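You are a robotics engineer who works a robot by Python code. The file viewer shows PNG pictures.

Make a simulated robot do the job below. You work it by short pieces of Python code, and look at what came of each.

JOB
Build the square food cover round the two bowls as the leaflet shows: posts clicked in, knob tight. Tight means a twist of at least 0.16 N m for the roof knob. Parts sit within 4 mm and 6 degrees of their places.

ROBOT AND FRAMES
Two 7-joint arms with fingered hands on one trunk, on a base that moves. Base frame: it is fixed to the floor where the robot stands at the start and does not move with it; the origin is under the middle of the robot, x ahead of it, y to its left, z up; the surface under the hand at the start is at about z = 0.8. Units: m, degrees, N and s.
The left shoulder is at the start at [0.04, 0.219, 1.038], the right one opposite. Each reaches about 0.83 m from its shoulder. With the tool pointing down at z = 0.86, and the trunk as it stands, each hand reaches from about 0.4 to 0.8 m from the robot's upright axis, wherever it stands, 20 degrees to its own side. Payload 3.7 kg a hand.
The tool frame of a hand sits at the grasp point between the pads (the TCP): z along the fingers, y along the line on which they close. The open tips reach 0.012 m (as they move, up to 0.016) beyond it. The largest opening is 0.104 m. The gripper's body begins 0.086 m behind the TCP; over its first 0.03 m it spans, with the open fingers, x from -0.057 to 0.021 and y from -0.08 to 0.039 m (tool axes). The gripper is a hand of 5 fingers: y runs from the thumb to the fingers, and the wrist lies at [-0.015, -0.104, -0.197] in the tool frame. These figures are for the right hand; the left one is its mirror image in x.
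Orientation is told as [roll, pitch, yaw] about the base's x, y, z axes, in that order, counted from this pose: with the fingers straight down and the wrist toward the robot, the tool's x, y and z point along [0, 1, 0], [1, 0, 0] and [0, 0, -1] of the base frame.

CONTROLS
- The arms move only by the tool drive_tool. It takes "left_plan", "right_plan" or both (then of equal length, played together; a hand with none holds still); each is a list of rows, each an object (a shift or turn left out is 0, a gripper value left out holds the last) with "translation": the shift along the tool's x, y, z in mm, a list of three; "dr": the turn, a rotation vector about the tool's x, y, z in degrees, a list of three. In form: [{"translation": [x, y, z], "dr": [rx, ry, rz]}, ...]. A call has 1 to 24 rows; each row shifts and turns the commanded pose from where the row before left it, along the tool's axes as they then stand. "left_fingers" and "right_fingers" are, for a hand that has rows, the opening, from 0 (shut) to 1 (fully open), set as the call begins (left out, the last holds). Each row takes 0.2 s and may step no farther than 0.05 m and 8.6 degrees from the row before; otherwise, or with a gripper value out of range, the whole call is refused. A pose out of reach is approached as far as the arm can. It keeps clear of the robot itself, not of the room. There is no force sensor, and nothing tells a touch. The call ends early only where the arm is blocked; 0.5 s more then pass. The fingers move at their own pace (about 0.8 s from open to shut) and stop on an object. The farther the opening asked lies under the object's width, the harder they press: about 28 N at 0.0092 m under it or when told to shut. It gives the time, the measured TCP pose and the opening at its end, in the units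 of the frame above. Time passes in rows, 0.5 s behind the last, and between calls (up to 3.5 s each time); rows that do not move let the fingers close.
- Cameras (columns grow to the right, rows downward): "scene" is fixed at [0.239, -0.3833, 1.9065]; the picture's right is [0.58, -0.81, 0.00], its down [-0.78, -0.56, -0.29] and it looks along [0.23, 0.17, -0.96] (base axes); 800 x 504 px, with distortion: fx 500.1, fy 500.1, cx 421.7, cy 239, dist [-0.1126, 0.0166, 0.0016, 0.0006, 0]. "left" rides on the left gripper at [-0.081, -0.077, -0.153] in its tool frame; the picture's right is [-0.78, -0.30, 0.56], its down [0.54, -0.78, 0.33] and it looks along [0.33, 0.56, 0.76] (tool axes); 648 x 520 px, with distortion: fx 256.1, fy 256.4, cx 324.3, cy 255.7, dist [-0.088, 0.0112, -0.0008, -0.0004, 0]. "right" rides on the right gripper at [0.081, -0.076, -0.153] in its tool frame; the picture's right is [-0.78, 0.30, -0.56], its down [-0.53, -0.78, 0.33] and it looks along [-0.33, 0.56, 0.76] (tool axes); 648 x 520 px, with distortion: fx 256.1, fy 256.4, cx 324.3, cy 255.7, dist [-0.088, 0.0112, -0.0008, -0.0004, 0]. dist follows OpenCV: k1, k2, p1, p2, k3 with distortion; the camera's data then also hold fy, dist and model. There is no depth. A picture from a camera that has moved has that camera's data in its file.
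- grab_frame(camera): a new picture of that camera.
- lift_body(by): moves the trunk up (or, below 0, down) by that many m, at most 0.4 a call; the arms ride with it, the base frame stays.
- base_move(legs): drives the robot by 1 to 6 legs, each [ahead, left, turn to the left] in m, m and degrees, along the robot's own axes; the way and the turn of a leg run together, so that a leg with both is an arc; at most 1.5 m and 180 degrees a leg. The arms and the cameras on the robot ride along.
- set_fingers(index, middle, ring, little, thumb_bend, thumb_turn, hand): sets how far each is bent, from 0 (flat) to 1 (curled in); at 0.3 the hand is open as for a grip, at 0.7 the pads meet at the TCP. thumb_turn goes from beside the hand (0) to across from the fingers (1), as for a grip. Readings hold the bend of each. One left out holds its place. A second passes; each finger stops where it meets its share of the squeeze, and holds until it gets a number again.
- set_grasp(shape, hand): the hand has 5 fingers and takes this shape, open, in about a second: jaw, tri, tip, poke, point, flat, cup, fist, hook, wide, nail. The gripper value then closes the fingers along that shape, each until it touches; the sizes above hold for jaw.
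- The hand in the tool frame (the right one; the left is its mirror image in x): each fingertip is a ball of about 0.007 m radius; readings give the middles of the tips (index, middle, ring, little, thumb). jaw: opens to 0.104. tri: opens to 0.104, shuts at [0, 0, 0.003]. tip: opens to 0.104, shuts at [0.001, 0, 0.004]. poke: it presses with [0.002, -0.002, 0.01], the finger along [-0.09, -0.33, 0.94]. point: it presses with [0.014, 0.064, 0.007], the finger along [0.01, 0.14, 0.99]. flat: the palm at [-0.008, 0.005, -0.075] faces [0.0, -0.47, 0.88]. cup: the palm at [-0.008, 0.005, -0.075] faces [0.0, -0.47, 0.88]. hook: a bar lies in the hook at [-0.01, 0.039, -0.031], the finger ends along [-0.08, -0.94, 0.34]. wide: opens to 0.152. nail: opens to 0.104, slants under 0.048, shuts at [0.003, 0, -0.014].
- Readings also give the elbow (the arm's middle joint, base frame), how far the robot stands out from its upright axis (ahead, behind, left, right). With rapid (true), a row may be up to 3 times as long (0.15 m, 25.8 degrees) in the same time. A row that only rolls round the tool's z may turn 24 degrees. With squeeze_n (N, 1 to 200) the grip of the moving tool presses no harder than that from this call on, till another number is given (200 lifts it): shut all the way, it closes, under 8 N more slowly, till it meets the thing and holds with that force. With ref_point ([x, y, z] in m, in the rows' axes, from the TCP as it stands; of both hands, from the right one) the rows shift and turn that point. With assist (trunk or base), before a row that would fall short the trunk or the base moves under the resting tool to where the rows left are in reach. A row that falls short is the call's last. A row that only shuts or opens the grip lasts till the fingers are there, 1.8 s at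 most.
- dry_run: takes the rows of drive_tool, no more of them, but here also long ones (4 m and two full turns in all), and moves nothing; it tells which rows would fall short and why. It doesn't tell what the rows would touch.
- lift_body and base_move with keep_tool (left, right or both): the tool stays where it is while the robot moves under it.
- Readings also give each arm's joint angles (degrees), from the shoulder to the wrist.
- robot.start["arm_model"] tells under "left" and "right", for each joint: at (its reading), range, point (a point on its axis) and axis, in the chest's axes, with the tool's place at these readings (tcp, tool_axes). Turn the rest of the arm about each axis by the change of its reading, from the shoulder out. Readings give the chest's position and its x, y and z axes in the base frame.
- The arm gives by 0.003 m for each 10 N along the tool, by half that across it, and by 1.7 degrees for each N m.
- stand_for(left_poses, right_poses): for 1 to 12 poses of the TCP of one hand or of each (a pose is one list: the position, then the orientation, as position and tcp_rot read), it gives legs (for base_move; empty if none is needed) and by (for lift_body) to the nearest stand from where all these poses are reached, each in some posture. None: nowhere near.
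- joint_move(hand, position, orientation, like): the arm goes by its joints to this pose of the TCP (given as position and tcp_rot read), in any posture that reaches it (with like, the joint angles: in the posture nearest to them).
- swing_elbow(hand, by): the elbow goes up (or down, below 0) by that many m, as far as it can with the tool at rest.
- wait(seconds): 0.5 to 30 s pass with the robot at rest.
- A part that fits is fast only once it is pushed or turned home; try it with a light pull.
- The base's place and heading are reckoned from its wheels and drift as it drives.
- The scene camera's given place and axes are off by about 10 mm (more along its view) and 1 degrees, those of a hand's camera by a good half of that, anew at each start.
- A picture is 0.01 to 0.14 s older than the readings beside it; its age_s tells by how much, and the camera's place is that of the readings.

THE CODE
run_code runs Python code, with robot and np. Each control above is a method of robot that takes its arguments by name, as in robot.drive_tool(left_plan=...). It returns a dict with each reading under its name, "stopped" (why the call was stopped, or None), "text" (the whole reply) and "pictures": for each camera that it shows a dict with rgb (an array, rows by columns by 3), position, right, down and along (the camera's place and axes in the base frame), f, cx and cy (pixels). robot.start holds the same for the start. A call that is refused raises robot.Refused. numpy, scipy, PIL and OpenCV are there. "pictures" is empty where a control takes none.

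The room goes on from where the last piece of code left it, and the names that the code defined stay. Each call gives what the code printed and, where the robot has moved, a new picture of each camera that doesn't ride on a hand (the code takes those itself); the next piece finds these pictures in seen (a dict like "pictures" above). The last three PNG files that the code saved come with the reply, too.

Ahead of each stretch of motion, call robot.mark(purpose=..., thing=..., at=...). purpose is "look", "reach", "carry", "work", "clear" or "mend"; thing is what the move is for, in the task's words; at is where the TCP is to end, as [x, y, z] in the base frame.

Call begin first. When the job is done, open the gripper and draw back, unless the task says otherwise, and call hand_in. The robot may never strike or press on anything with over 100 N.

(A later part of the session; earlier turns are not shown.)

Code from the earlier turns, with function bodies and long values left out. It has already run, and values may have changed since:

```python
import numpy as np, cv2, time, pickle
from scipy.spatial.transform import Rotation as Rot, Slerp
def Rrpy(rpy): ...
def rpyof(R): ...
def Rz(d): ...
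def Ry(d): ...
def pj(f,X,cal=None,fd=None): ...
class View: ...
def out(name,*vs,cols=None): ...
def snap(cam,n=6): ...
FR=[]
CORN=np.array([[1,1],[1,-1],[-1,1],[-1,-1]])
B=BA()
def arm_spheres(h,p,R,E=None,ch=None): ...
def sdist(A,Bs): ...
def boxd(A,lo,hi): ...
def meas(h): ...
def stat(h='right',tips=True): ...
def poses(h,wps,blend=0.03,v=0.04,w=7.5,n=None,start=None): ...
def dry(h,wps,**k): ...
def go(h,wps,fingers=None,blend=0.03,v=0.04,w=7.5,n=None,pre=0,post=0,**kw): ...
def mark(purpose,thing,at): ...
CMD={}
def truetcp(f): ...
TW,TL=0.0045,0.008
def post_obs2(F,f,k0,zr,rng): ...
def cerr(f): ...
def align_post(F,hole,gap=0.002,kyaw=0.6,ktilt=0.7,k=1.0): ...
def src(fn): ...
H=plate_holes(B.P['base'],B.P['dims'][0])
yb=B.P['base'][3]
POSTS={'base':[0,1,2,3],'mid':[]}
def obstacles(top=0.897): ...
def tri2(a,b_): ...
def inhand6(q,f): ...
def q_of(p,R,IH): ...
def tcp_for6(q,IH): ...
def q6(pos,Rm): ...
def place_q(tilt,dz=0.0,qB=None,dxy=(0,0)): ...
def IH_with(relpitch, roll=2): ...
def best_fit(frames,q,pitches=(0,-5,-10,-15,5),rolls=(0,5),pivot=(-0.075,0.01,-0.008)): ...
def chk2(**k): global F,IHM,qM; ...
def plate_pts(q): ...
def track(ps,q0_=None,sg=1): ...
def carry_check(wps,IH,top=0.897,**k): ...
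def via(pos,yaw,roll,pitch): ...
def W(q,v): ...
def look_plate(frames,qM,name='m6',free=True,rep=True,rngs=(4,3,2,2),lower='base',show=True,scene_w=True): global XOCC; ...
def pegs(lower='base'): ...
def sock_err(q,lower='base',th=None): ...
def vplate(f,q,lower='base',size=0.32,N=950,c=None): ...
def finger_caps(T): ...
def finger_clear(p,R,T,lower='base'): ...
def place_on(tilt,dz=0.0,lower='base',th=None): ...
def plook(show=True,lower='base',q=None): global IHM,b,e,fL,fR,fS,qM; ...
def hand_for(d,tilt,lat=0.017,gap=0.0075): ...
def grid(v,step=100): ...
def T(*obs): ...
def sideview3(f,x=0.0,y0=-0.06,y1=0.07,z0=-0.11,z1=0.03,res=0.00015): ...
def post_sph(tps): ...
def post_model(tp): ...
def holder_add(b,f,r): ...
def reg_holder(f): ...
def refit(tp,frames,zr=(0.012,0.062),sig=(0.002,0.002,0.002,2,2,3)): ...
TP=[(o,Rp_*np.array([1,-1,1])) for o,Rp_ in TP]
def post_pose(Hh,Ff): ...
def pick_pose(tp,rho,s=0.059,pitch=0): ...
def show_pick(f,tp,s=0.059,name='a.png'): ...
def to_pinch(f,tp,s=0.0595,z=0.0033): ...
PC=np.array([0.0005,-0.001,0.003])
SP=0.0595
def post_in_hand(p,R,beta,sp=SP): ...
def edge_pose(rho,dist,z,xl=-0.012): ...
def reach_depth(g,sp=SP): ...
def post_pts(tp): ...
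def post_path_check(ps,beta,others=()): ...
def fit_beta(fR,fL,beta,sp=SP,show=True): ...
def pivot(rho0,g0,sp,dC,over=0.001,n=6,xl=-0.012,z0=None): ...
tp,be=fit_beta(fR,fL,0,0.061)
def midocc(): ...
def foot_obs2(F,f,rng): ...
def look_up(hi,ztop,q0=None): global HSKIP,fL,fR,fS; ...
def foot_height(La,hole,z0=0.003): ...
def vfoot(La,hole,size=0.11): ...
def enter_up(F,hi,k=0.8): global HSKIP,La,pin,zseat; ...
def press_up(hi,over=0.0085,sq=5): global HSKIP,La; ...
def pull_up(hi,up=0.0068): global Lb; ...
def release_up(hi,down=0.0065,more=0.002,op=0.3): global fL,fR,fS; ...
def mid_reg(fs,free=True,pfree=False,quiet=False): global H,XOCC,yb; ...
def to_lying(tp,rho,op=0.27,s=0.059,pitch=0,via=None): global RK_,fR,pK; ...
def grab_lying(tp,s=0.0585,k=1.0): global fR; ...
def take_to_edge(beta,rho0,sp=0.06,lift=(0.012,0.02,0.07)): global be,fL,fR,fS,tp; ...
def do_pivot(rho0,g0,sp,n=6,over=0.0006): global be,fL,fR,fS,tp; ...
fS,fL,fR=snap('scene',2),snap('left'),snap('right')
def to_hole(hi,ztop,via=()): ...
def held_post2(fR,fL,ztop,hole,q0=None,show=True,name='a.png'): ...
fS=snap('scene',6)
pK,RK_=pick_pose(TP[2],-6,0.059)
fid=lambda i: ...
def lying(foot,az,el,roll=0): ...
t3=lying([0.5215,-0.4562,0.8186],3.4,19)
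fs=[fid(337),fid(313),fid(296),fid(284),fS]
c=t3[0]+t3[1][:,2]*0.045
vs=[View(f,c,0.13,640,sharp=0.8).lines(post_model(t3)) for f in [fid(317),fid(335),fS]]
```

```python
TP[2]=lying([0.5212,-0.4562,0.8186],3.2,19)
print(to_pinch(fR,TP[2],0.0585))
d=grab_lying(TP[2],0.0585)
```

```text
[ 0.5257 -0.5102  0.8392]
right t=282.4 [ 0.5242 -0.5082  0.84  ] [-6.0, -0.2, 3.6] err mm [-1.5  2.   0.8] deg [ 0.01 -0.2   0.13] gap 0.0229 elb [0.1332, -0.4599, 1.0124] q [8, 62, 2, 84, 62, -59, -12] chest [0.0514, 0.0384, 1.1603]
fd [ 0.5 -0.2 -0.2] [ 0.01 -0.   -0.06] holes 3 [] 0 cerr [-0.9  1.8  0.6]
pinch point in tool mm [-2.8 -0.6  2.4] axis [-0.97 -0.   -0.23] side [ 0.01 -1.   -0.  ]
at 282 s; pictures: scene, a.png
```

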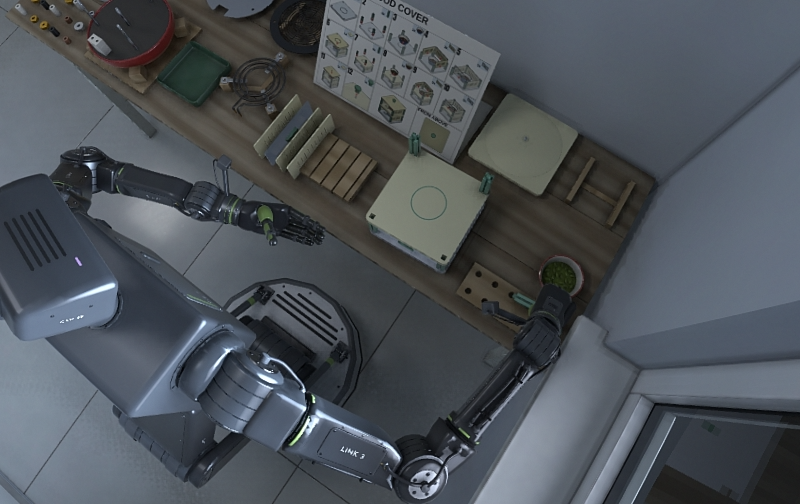

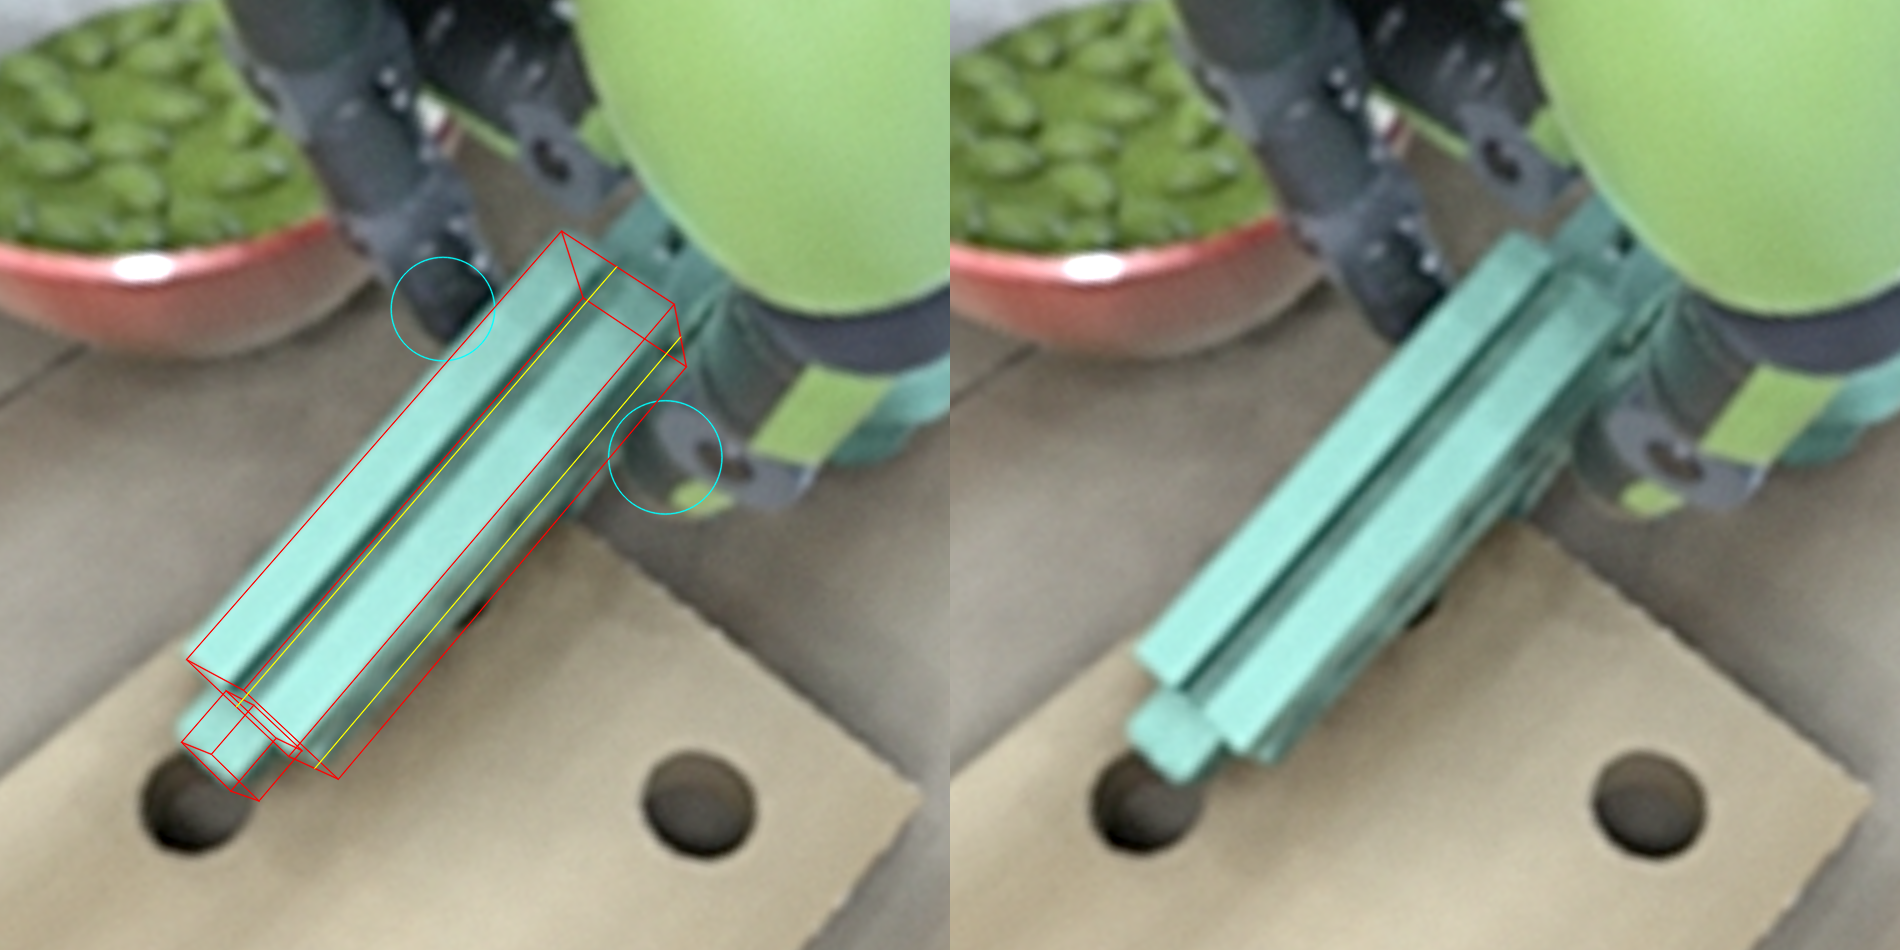

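```python
A=arm_spheres('right',*meas('right')); print('sill now %.3f'%boxd(A,*obstacles()['sill']))
ok=take_to_edge(76.7,-35,sp=0.0556,lift=(0.008,0.03,0.07)); print(ok)
```

```text
sill now 0.014
right t=283.3 [ 0.524  -0.5082  0.84  ] [-6.0, -0.2, 3.6] err mm [-1.7  2.   0.8] deg [ 0.01 -0.2   0.13] gap 0.0155 elb [0.1281, -0.4599, 1.0125] q [8, 62, 2, 84, 62, -59, -12] chest [0.0514, 0.0384, 1.1603]
   bend [0.65, 0.95, 0.97, 0.99, 0.63, 1.0] tips [[0.4, 12.8, 3.4], [-8.9, -3.7, -49.7], [-25.6, -6.6, -58.4], [-35.4, -7.6, -65.7], [0.2, -16.2, 2.8]]
12 rows; min clearance post-tower 0.002 post-holder 0.003 hand-tower 0.045 hand-posts 0.039 sill 0.011 left 0.172
NOT MOVED
False
at 283 s; pictures: scene
```

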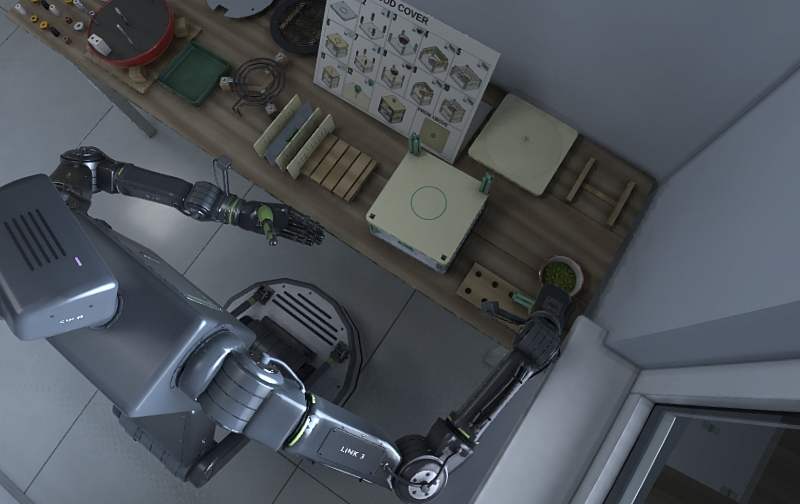

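```python
def post_path_check(ps,beta,sp=SP):
    q=B.P['mid']; o=[]
    for p,R in ps:
        P=post_pts(post_in_hand(p,R,beta,sp)); Pl=np.c_[(P-q[:3])@Rz(q[3]),np.zeros(len(P))]; A=arm_spheres('right',p,R); Al=np.c_[(A[:,:3]-q[:3])@Rz(q[3]),A[:,3]]
        o.append([boxd(Pl,[-.1003,-.1003,-0.104],[.1003,.1003,0]),P[:,2].min()-0.81,boxd(Al,[-.1003,-.1003,-0.104],[.1003,.1003,0]),min([boxd(Al,np.r_[CORN[i]*0.087-0.009,0],np.r_[CORN[i]*0.087+0.009,0.077]) for i in POSTS['mid']]+[1]),boxd(A,*obstacles()['sill']),sdist(A,arm_spheres('left',*meas('left')))])
    o=np.array(o); print(len(ps),'rows; min clearance post-tower %.3f post-holder %.3f hand-tower %.3f hand-posts %.3f sill %.3f left %.3f'%tuple(o.min(0))); return o
def edge_path(beta,rho0,sp,lift):
    g0=beta+rho0; (ra,da),(rb,db)=reach_depth(g0,sp)
    z=(0.8995+da) if g0<=29 else 0.8905+db+(g0-29)*0.00018
    pE,RE=edge_pose(rho0,max(ra,rb)+0.005,z); p0,Rc_=CMD['right']
    Rm=Rot.from_matrix(Rc_)*Rot.from_rotvec((Rot.from_matrix(Rc_).inv()*Rot.from_matrix(RE)).as_rotvec()*0.25)
    wps=[(p0+[0,0.002,0.016],Rc_,0.008),(p0+lift,Rm.as_matrix(),0.025),(pE+[0,-0.012,0],RE,0.03),(pE,RE,0.008)]; bl=[0.006,0.025,0.008]
    o=post_path_check(poses('right',wps,blend=bl),beta,sp); print((o*1000).round(0).T); return wps,bl
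def to_edge(wps,bl,beta,sp):
    global fR,fL,fS,tp,be
    mark('carry','post',wps[-1][0]); go('right',wps,blend=bl); stat('right')
    fR=snap('right'); fL=snap('left'); fS=snap('scene',4)
    mid_reg([fS,fR,fL]); print('cerr',(cerr(fR)*1000).round(1))
    tp,be=fit_beta(fR,fL,beta-3,sp)
wps,bl=edge_path(76.7,-35,0.0556,np.array([0.008,0.04,0.07]))
fR=snap('right'); reg_holder(fR); d=show_pick(fR,TP[2],0.0556)
```

```text
12 rows; min clearance post-tower 0.005 post-holder 0.004 hand-tower 0.045 hand-posts 0.039 sill 0.012 left 0.172
[[155. 154. 147. 135. 122. 103.  80.  58.  36.  16.   9.   5.]
 [  4.  11.  23.  40.  56.  65.  68.  71.  74.  76.  77.  77.]
 [121. 125. 125. 123. 123. 116. 107.  92.  72.  54.  48.  45.]
 [219. 219. 214. 199. 184. 160. 131. 102.  73.  48.  42.  39.]
 [ 13.  12.  20.  38.  56.  86. 120. 148. 176. 199. 206. 211.]
 [349. 350. 344. 331. 318. 292. 261. 231. 203. 180. 175. 172.]]
fd [ 0.5 -0.1 -0.2] [ 0.01 -0.   -0.06] holes 3 [] 0 cerr [-1.1  1.9  0.6]
pinch point in tool mm [-0.1 -0.4  3.1] axis [-0.97 -0.   -0.23] side [ 0.01 -1.   -0.  ]
at 283 s; pictures: a.png
```

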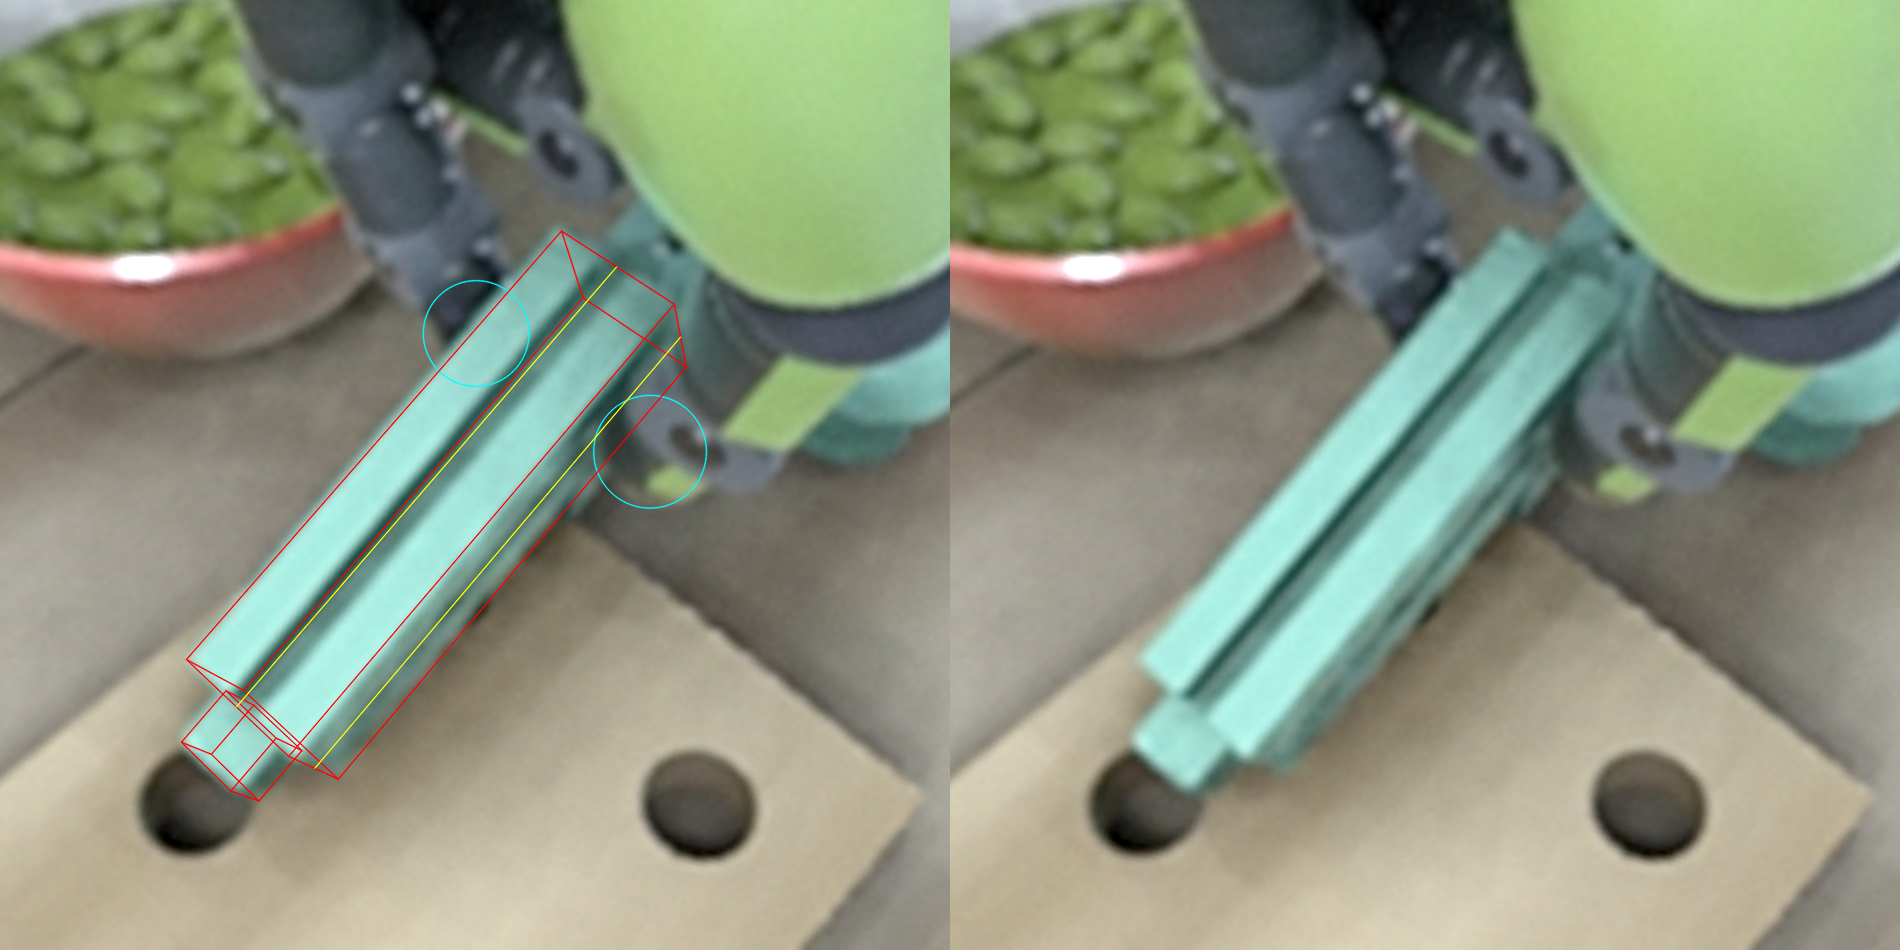

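```python
to_edge(wps,bl,76.7,0.0556)
```

```text
right t=286.2 [ 0.5644 -0.3388  0.9408] [-34.9, 0.1, 4.6] err mm [0.4 0.1 0.8] deg [0.09 0.11 0.09] gap 0.0155 elb [0.2384, -0.4079, 0.9976] q [37, 48, -30, 113, 17, -95, 12] chest [0.0513, 0.0389, 1.1604]
   bend [0.65, 1.0, 1.0, 1.0, 0.64, 1.0] tips [[0.4, 12.8, 3.4], [-8.4, -2.2, -56.7], [-24.7, -4.4, -64.3], [-36.5, -6.6, -69.3], [0.3, -15.0, 3.3]]
mid [ 0.5631 -0.189   0.9042  4.3848] moved [-0.1 -0.1  0.  -0.1] base-mid [-0.2  1.5 -0.   0. ] right fd [-1.4  0.7 -1.4] left fd [0.3 0.5 0.2]
cerr [-0.9  0.8 -0.6]
shift lead,side mm [ 1.6 -1.1] rot [ 1.1 -0.4 -2.6] sd [1.32 0.58]
   r340g+1+0 n14 -0.09±0.04 | r340g+0+1 n13 0.01±0.06 | r340s+1 n6 -0.04±0.09 | r340s-1 n14 0.11±0.25 | l341g+1+0 n14 0.26±0.23 | l341s-1 n13 -0.04±0.14
beta 74.1 side tilt 1.1 pinch off axis mm [-1.6  1.1 55.6]
at 286 s; pictures: scene, a.png
```

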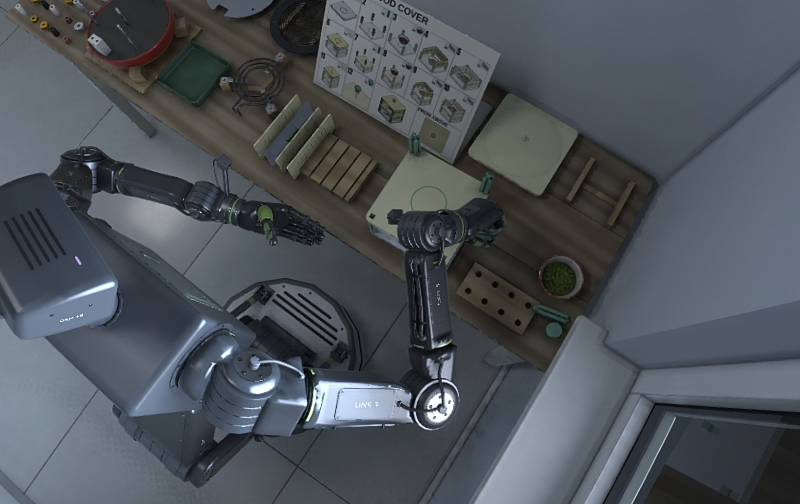

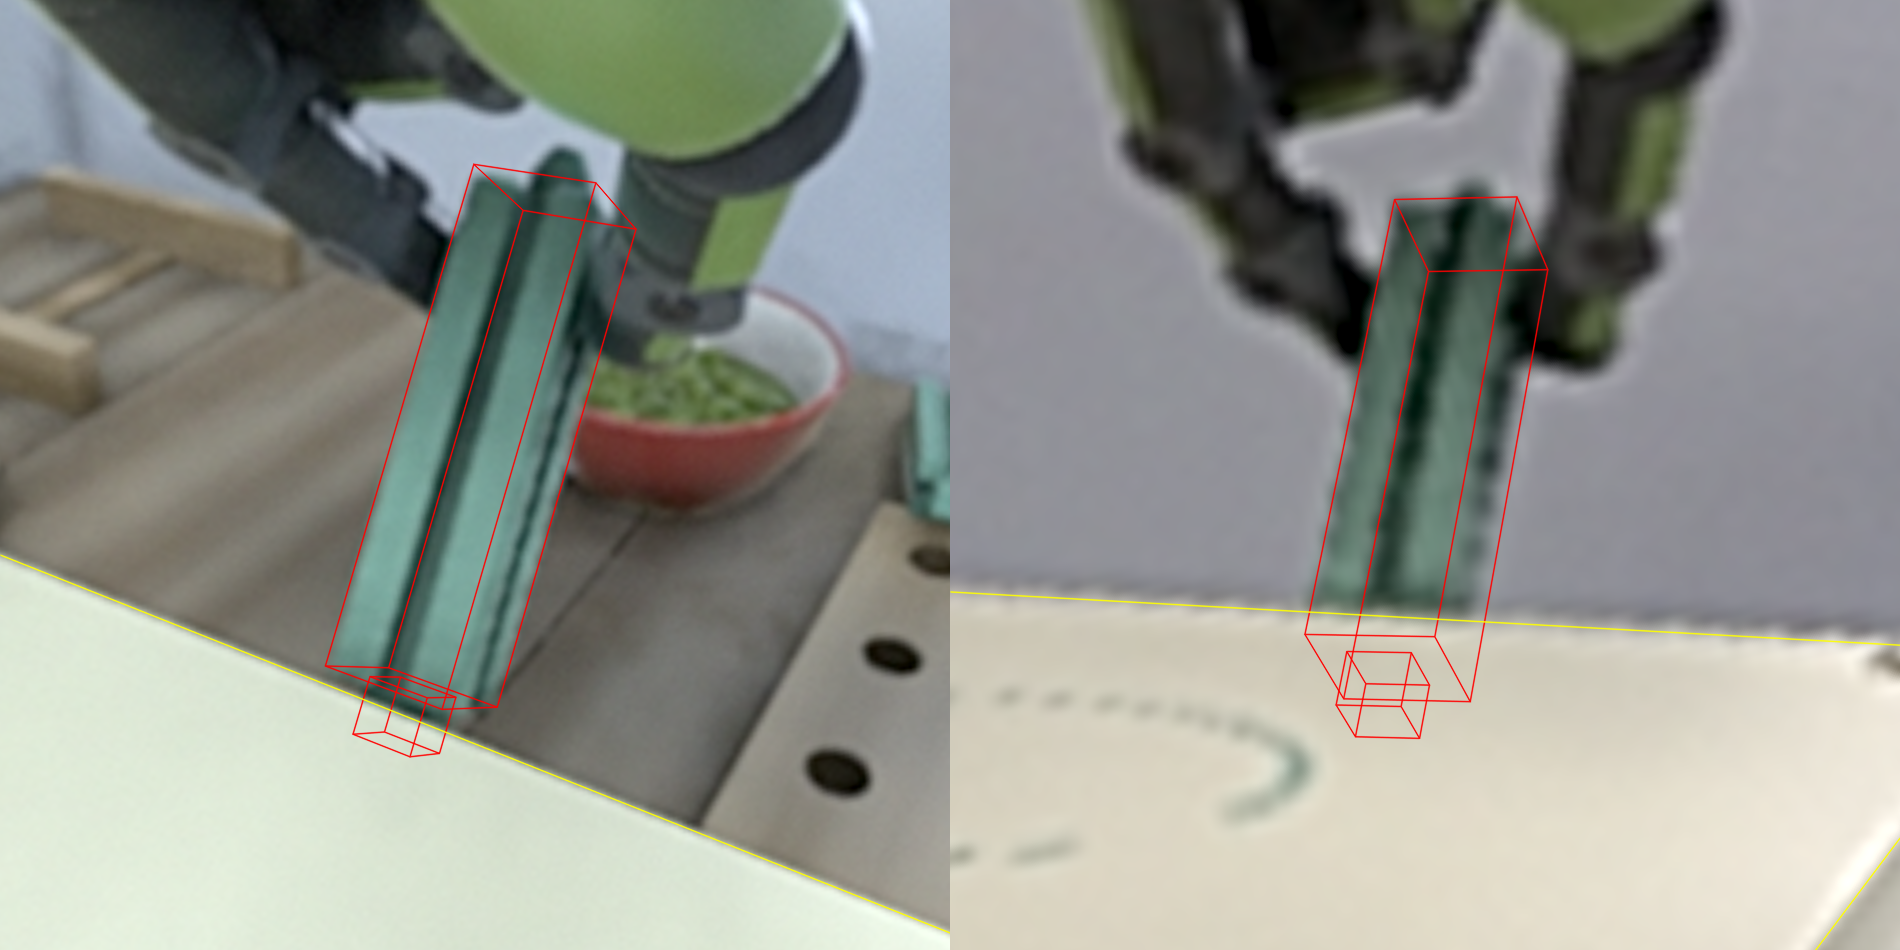

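```python
do_pivot(-35,40,0.0565,n=7)
```

```text
right t=288.0 [ 0.5608 -0.2988  0.9574] [0.1, -0.1, 4.3] err mm [0.3 0.5 2.5] deg [ 0.11 -0.09 -0.08] gap 0.0155 elb [0.2334, -0.4039, 0.9834] q [34, 45, -9, 108, 46, -92, 16] chest [0.0512, 0.0385, 1.1604]
   bend [0.65, 1.0, 1.0, 1.0, 0.64, 1.0] tips [[0.4, 12.8, 3.4], [-8.4, -2.2, -56.7], [-24.7, -4.4, -64.3], [-36.5, -6.6, -69.3], [0.3, -15.0, 3.3]]
mid [ 0.5631 -0.1889  0.9042  4.3374] moved [ 0.   0.1  0.  -0. ] base-mid [-0.5  1.7 -0.  -0. ] right fd [-0.1 -1.1  0.4] left fd [ 0.4  0.5 -0. ]
shift lead,side mm [ 1.9 -2.2] rot [ 2.7  1.5 11.2] sd [0.43 0.42]
   r343g+1+0 n14 -0.03±0.29 | r343g+0+1 n6 -0.01±0.04 | r343s-1 n10 0.02±0.27 | l344g+1+0 n13 0.12±0.17 | l344s+1 n6 -0.18±0.20 | l344s-1 n10 -0.05±0.06
beta -1.5 side tilt 2.7 pinch off axis mm [-1.5  2.9 56.4]
at 288 s; pictures: scene, a.png
```

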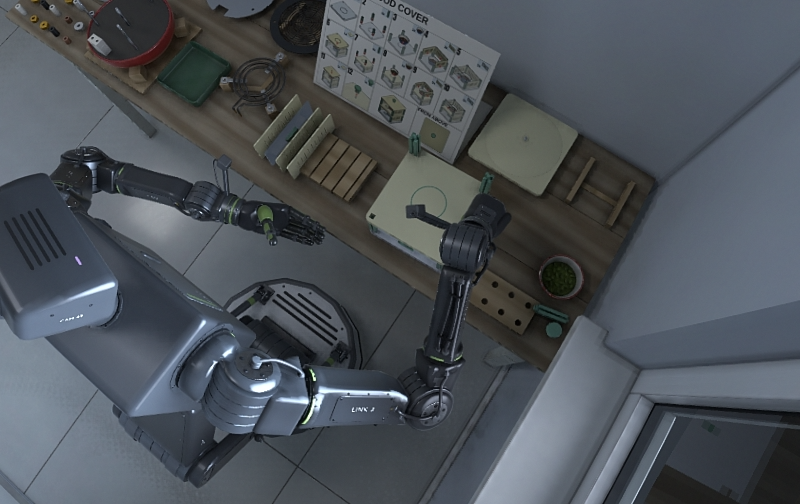

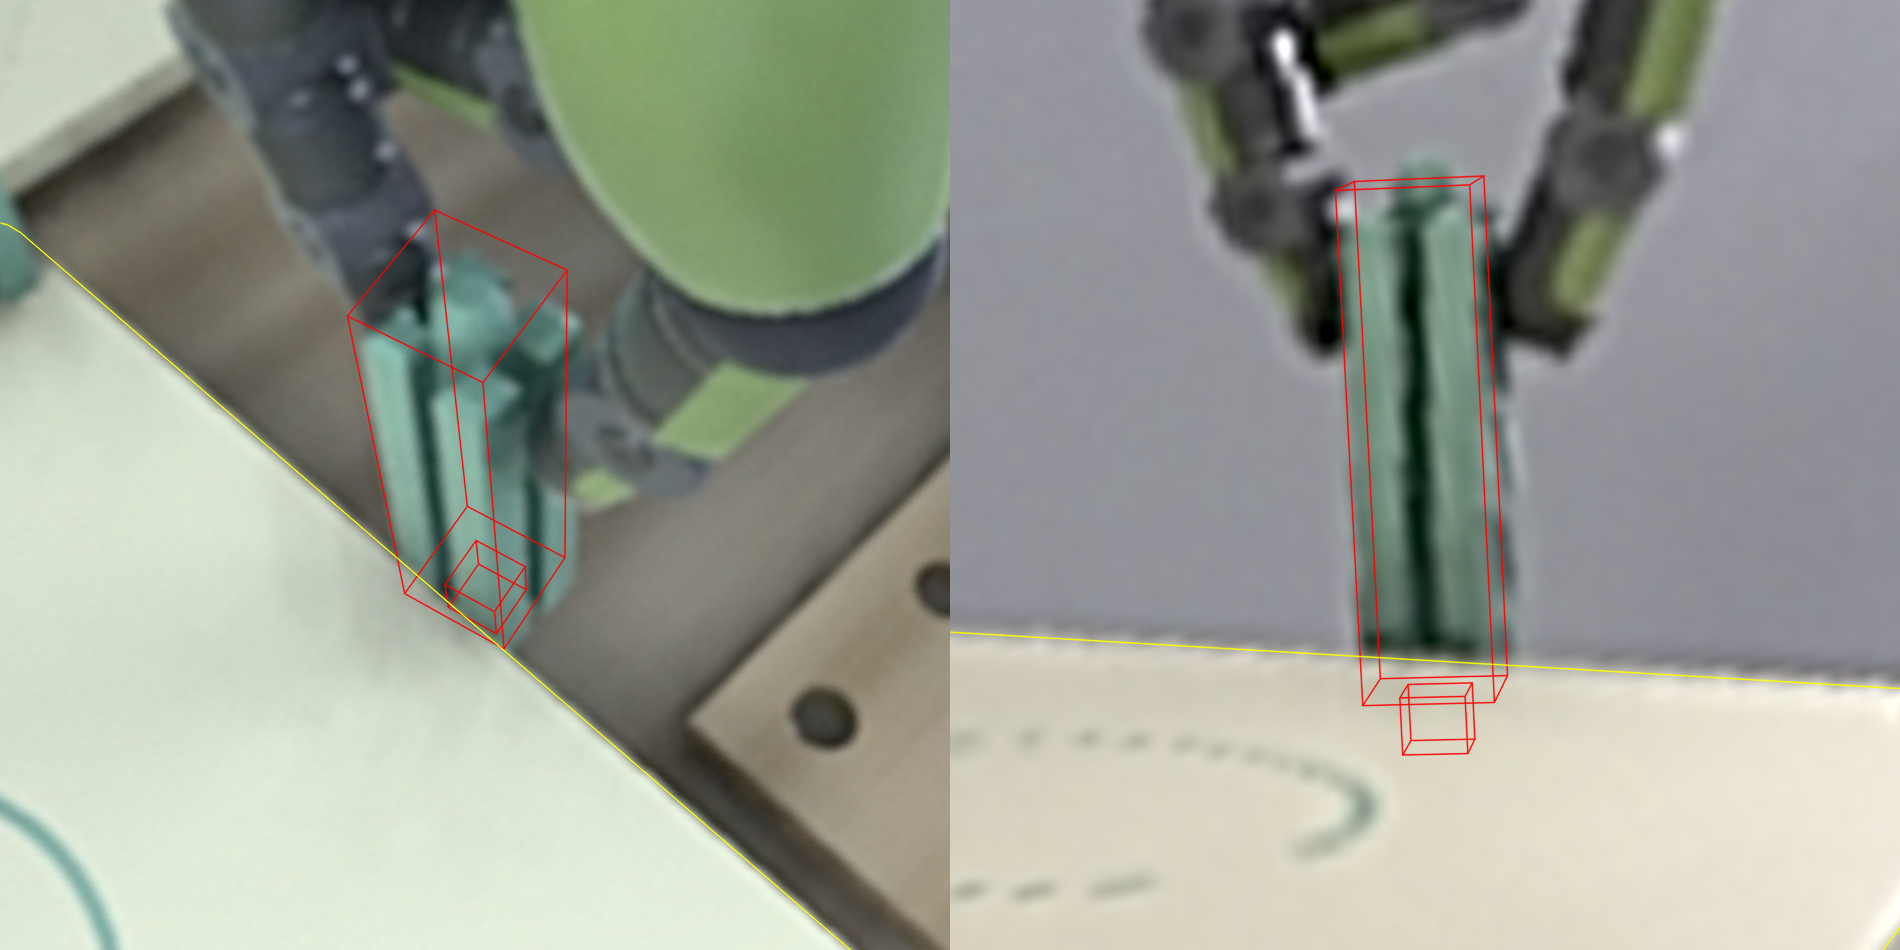

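```python
p,R=truetcp(fR)
o,Rq=post_in_hand(p,R,0,0.0605)
Rq2=Ry(4)@Rq; o2=p+R@PC-Rq2[:,2]*0.0605
tp=refit((o2,Rq2),[fR,fL],zr=(0.012,0.045),sig=(0.0012,0.0012,0.001,3,3,2))
a=R.T@tp[1][:,2]; print('beta',np.degrees(np.arctan2(-a[0],-a[2])),'side',np.degrees(np.arcsin(a[1])),'foot in tool',(R.T@(tp[0]-p)*1000).round(1))
out('a.png',*[View(f,tp[0]+tp[1][:,2]*0.03,0.11,950,sharp=0.8).lines(post_model(tp)) for f in(fR,fL)])
```

```text
shift lead,side mm [ 2.  -0.8] rot [-0.7  1.2  0.3] sd [0.39 0.51]
   r343g+1+0 n14 0.01±0.19 | r343g+0+1 n8 0.01±0.05 | r343s-1 n11 -0.09±0.19 | l344g+1+0 n14 0.01±0.11 | l344s-1 n11 0.10±0.09
beta -0.9036839281074257 side 3.2467057708896743 foot in tool [ 1.7 -3.8 63.5]
at 288 s; pictures: a.png
```

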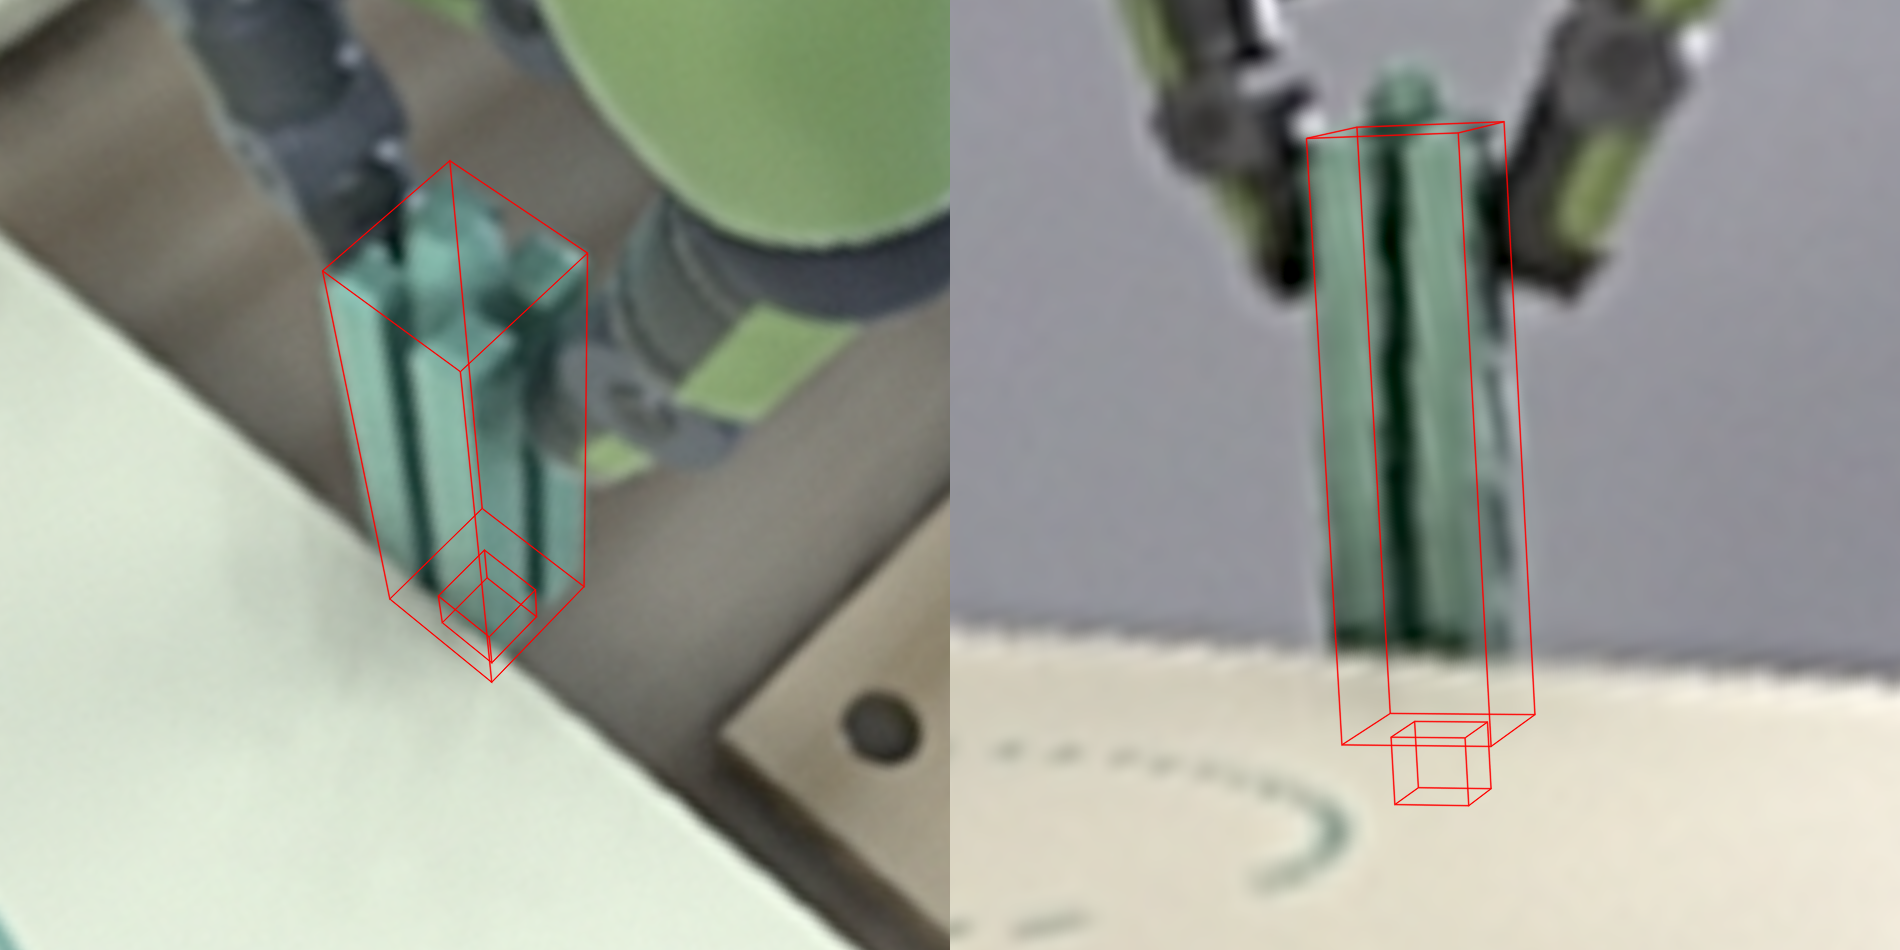

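```python
def to_hole2(hi,ft,roll,pitch,via=(),gap=0.005):
    p0,Rc_=CMD['right']; Rh=Rz(yb)@Rrpy([roll,pitch,0]); tg=H[hi]+[0,0,TL+gap]-Rh@np.array(ft)+[0.0005,0,-0.001]
    mark('carry','post',tg); out_=Rz(yb)@[0,-0.003,0]
    wps=[(p0+out_+[0,0,0.008],Rc_,0.008),(np.r_[(p0+out_)[:2],tg[2]+0.013],Rc_,0.02)]+[(np.array(x),Rh,0.04) for x in via]+[(tg+[0.002,-0.004,0.013],Rh,0.04),(tg,Rh,0.01)]
    bl=[0.004,0.010]+[0.03]*len(via)+[0.011]
    o=post_path_check(poses('right',wps,blend=bl),0,ft[2]-0.003)
    assert o[2:,0].min()>0.0015 and o[:,2:].min()>0.012,o
    go('right',wps,blend=bl,post=1); stat()
PINCH=np.array([0.0012,-0.0004]); PSIG=np.array([0.001,0.0007])
to_hole2(2,[0.003,-0.0038,0.0635],-1.5,-3)
F=look_up(2,0.0635)
```

```text
10 rows; min clearance post-tower 0.002 post-holder 0.078 hand-tower 0.041 hand-posts 0.019 sill 0.219 left 0.088
right t=291.0 [ 0.4713 -0.1105  0.9806] [-1.4, -2.7, 4.1] err mm [ 0.4 -0.4  0.7] deg [ 0.08  0.31 -0.23] gap 0.0155 elb [0.3012, -0.385, 1.0393] q [57, 43, -50, 135, 43, -105, 62] chest [0.0521, 0.0392, 1.1627]
   bend [0.65, 1.0, 1.0, 1.0, 0.64, 1.0] tips [[0.4, 12.8, 3.4], [-8.4, -2.2, -56.7], [-24.7, -4.4, -64.3], [-36.5, -6.6, -69.3], [0.3, -15.0, 3.3]]
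mid [ 0.5631 -0.1887  0.9042  4.4319] moved [-0.   0.2  0.   0.1] base-mid [ 0.4  0.8 -0.   0.2] right fd [-0.8 -1.  -0.2] left fd [ 0.3  0.3 -0.1]
post foot [ 0.4704 -0.0973  0.921 ] [10.1 -0.5  4.5] sd [0.15 0.16 0.21] [0.7 0.5 0.8]
   rg-1+0 n14 -0.00±0.06 | rg+0+1 n14 0.03±0.15 | rF-1+0 n6 -0.04±0.26 | rF+0+1 n6 0.06±0.24 | lg+0+1 n14 -0.08±1.06 | ls-1 n13 0.06±0.11 | lF+0+1 n5 -0.04±0.07
   pinch in post mm [ 0.1 -2.9 58.2] foot in tool [15.6 -1.9 59. ]
   tenon - hole mm [ 0.75 12.82  8.9 ] yaw 0.1
cerr [-0.4 -1.4  0.5]
at 291 s; pictures: scene, a.png
```

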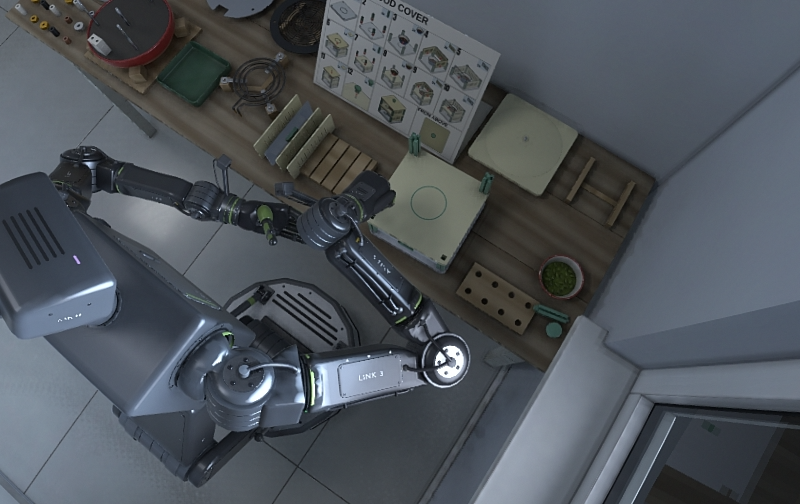

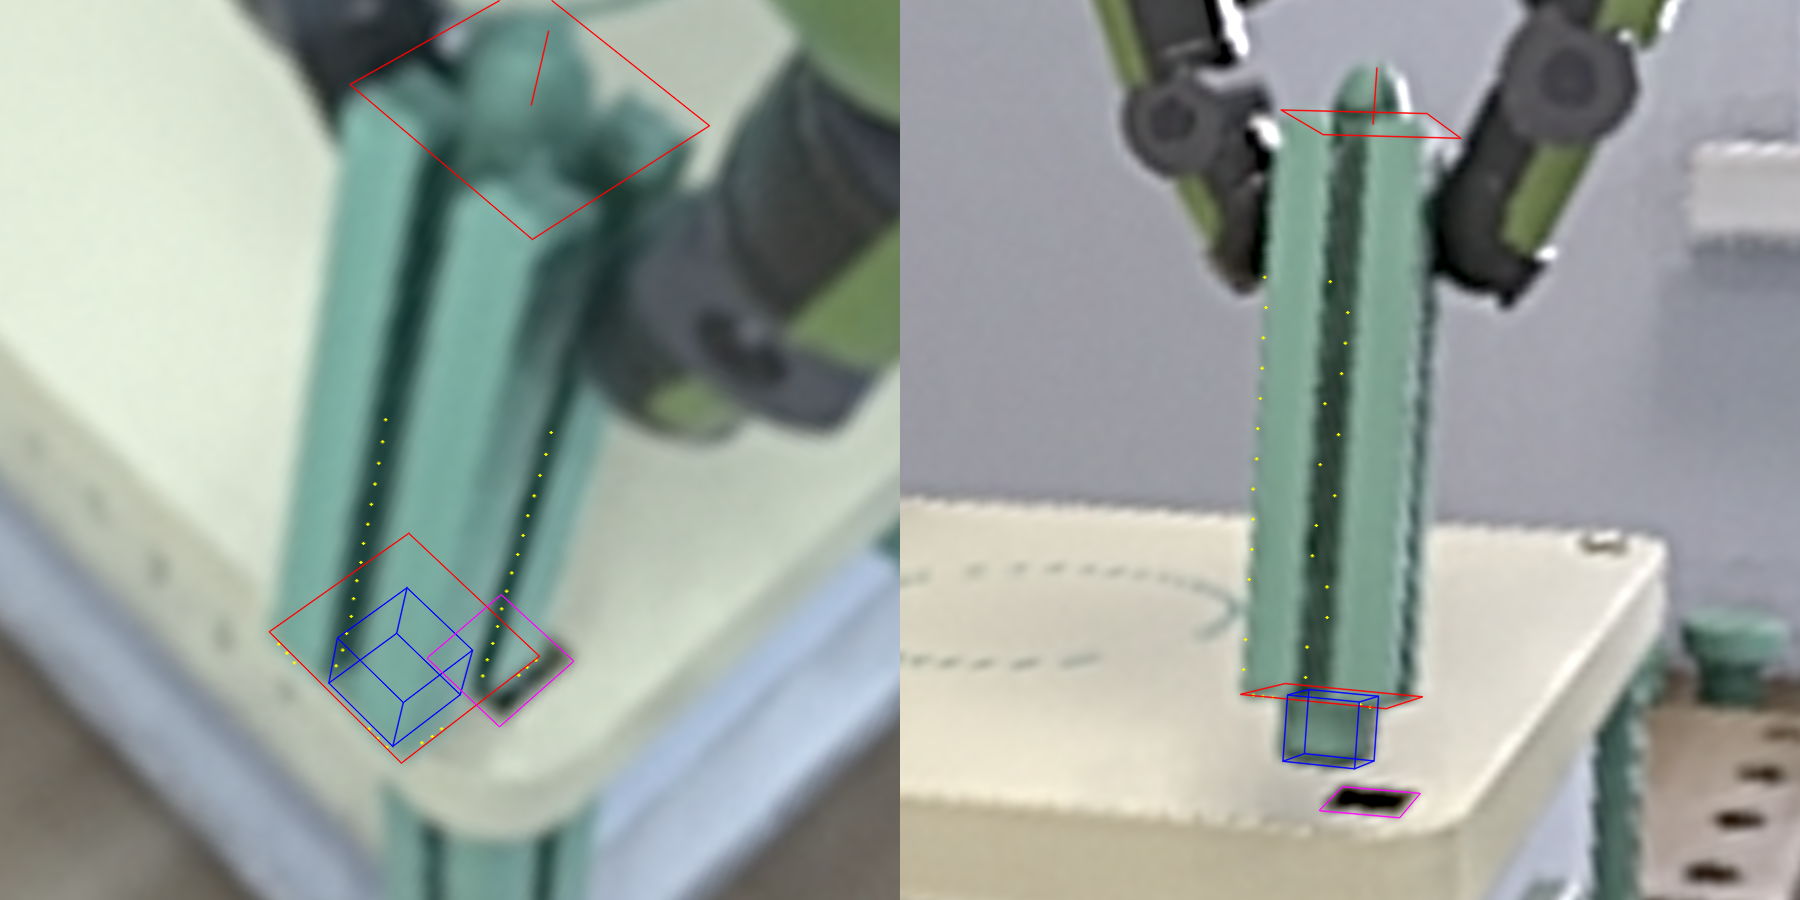

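```python
F=held_post2(fR,fL,0.0635,np.r_[H[2],yb],q0=F.q,show=False)
pn,Rn=align_post(F,H[2],gap=0.004,ktilt=0.95)
print(pn,rpyof(Rn))
post_path_check([(pn,Rn)],12,0.058)
print(dry('right',[(pn,Rn,0.005)]) if False else '')
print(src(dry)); print([ (j['at'],j['range']) for j in robot.start['arm_model']['right']['joints']] if 'joints' in robot.start['arm_model']['right'] else robot.start['arm_model']['right'].keys())
```

```text
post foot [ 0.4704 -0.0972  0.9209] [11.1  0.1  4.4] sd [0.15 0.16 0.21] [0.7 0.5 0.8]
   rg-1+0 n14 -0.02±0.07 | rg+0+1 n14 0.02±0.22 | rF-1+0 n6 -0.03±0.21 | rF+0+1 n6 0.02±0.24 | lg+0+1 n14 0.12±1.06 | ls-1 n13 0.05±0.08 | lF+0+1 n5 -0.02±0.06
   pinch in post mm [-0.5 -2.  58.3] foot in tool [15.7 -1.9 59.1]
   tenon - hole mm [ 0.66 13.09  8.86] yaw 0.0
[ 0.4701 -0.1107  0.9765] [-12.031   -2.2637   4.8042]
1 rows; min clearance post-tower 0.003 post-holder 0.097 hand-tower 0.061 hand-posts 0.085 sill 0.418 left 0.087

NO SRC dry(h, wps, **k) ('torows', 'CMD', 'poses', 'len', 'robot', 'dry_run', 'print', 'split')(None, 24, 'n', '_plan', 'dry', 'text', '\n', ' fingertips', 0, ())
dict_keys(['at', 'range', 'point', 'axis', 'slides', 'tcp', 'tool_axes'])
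at 291 s; pictures: none, as the robot has not moved
```

```python
print(robot.start['arm_model']['right']['range'])
dry('right',[(pn,Rn,0.005),(pn-[0,0,0.02],Rn,0.005)])
mark('carry','post',pn)
go('right',[(pn,Rn,0.005)],post=1); stat()
q0=F.q.copy(); q0[:3]=H[2]+[0,0,TL+0.004]; q0[3:5]*=0.05; q0[5]=yb
PINCH=np.array([0.003,-0.0004])
F=look_up(2,0.0635,q0=q0)
```

```text
[[-66.0, 170.0], [-23.0, 147.0], [-147.0, 147.0], [2.0, 144.0], [-164.0, 164.0], [-115.0, 115.0], [-172.0, 172.0]]
dry 6 every row is in reach
right t=292.0 [ 0.4698 -0.111   0.9774] [-12.1, -2.4, 4.5] err mm [-0.3 -0.3  0.9] deg [-0.06 -0.14 -0.31] gap 0.0155 elb [0.3307, -0.3704, 1.0755] q [68, 40, -64, 134, 41, -110, 65] chest [0.0521, 0.0393, 1.163]
   bend [0.65, 1.0, 1.0, 1.0, 0.64, 1.0] tips [[0.4, 12.8, 3.4], [-8.4, -2.2, -56.7], [-24.7, -4.4, -64.3], [-36.5, -6.6, -69.3], [0.3, -15.0, 3.3]]
mid [ 0.5631 -0.1887  0.9042  4.516 ] moved [ 0.  -0.   0.   0.1] base-mid [-0.4  1.3 -0.  -0.1] right fd [-0.7 -0.4 -0.2] left fd [0.2 0.1 0. ]
post foot [ 0.4693 -0.1079  0.9168] [ 0.1 -1.2  5.3] sd [0.16 0.18 0.21] [0.6 0.4 0.8]
   rg-1+0 n14 -0.01±0.12 | rg+0+1 n14 0.02±0.32 | rF-1+0 n5 -0.19±0.18 | rF+0+1 n6 0.07±0.17 | lg+0+1 n14 0.31±0.67 | ls-1 n14 -0.00±0.09 | lF+0+1 n6 0.01±0.09
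   pinch in post mm [ 0.4 -1.2 57.2] foot in tool [16.1 -2.1 58.3]
   tenon - hole mm [-0.11  1.04  4.58] yaw 0.8
cerr [-1.  -0.7  0.7]
at 292 s; pictures: scene, a.png
```

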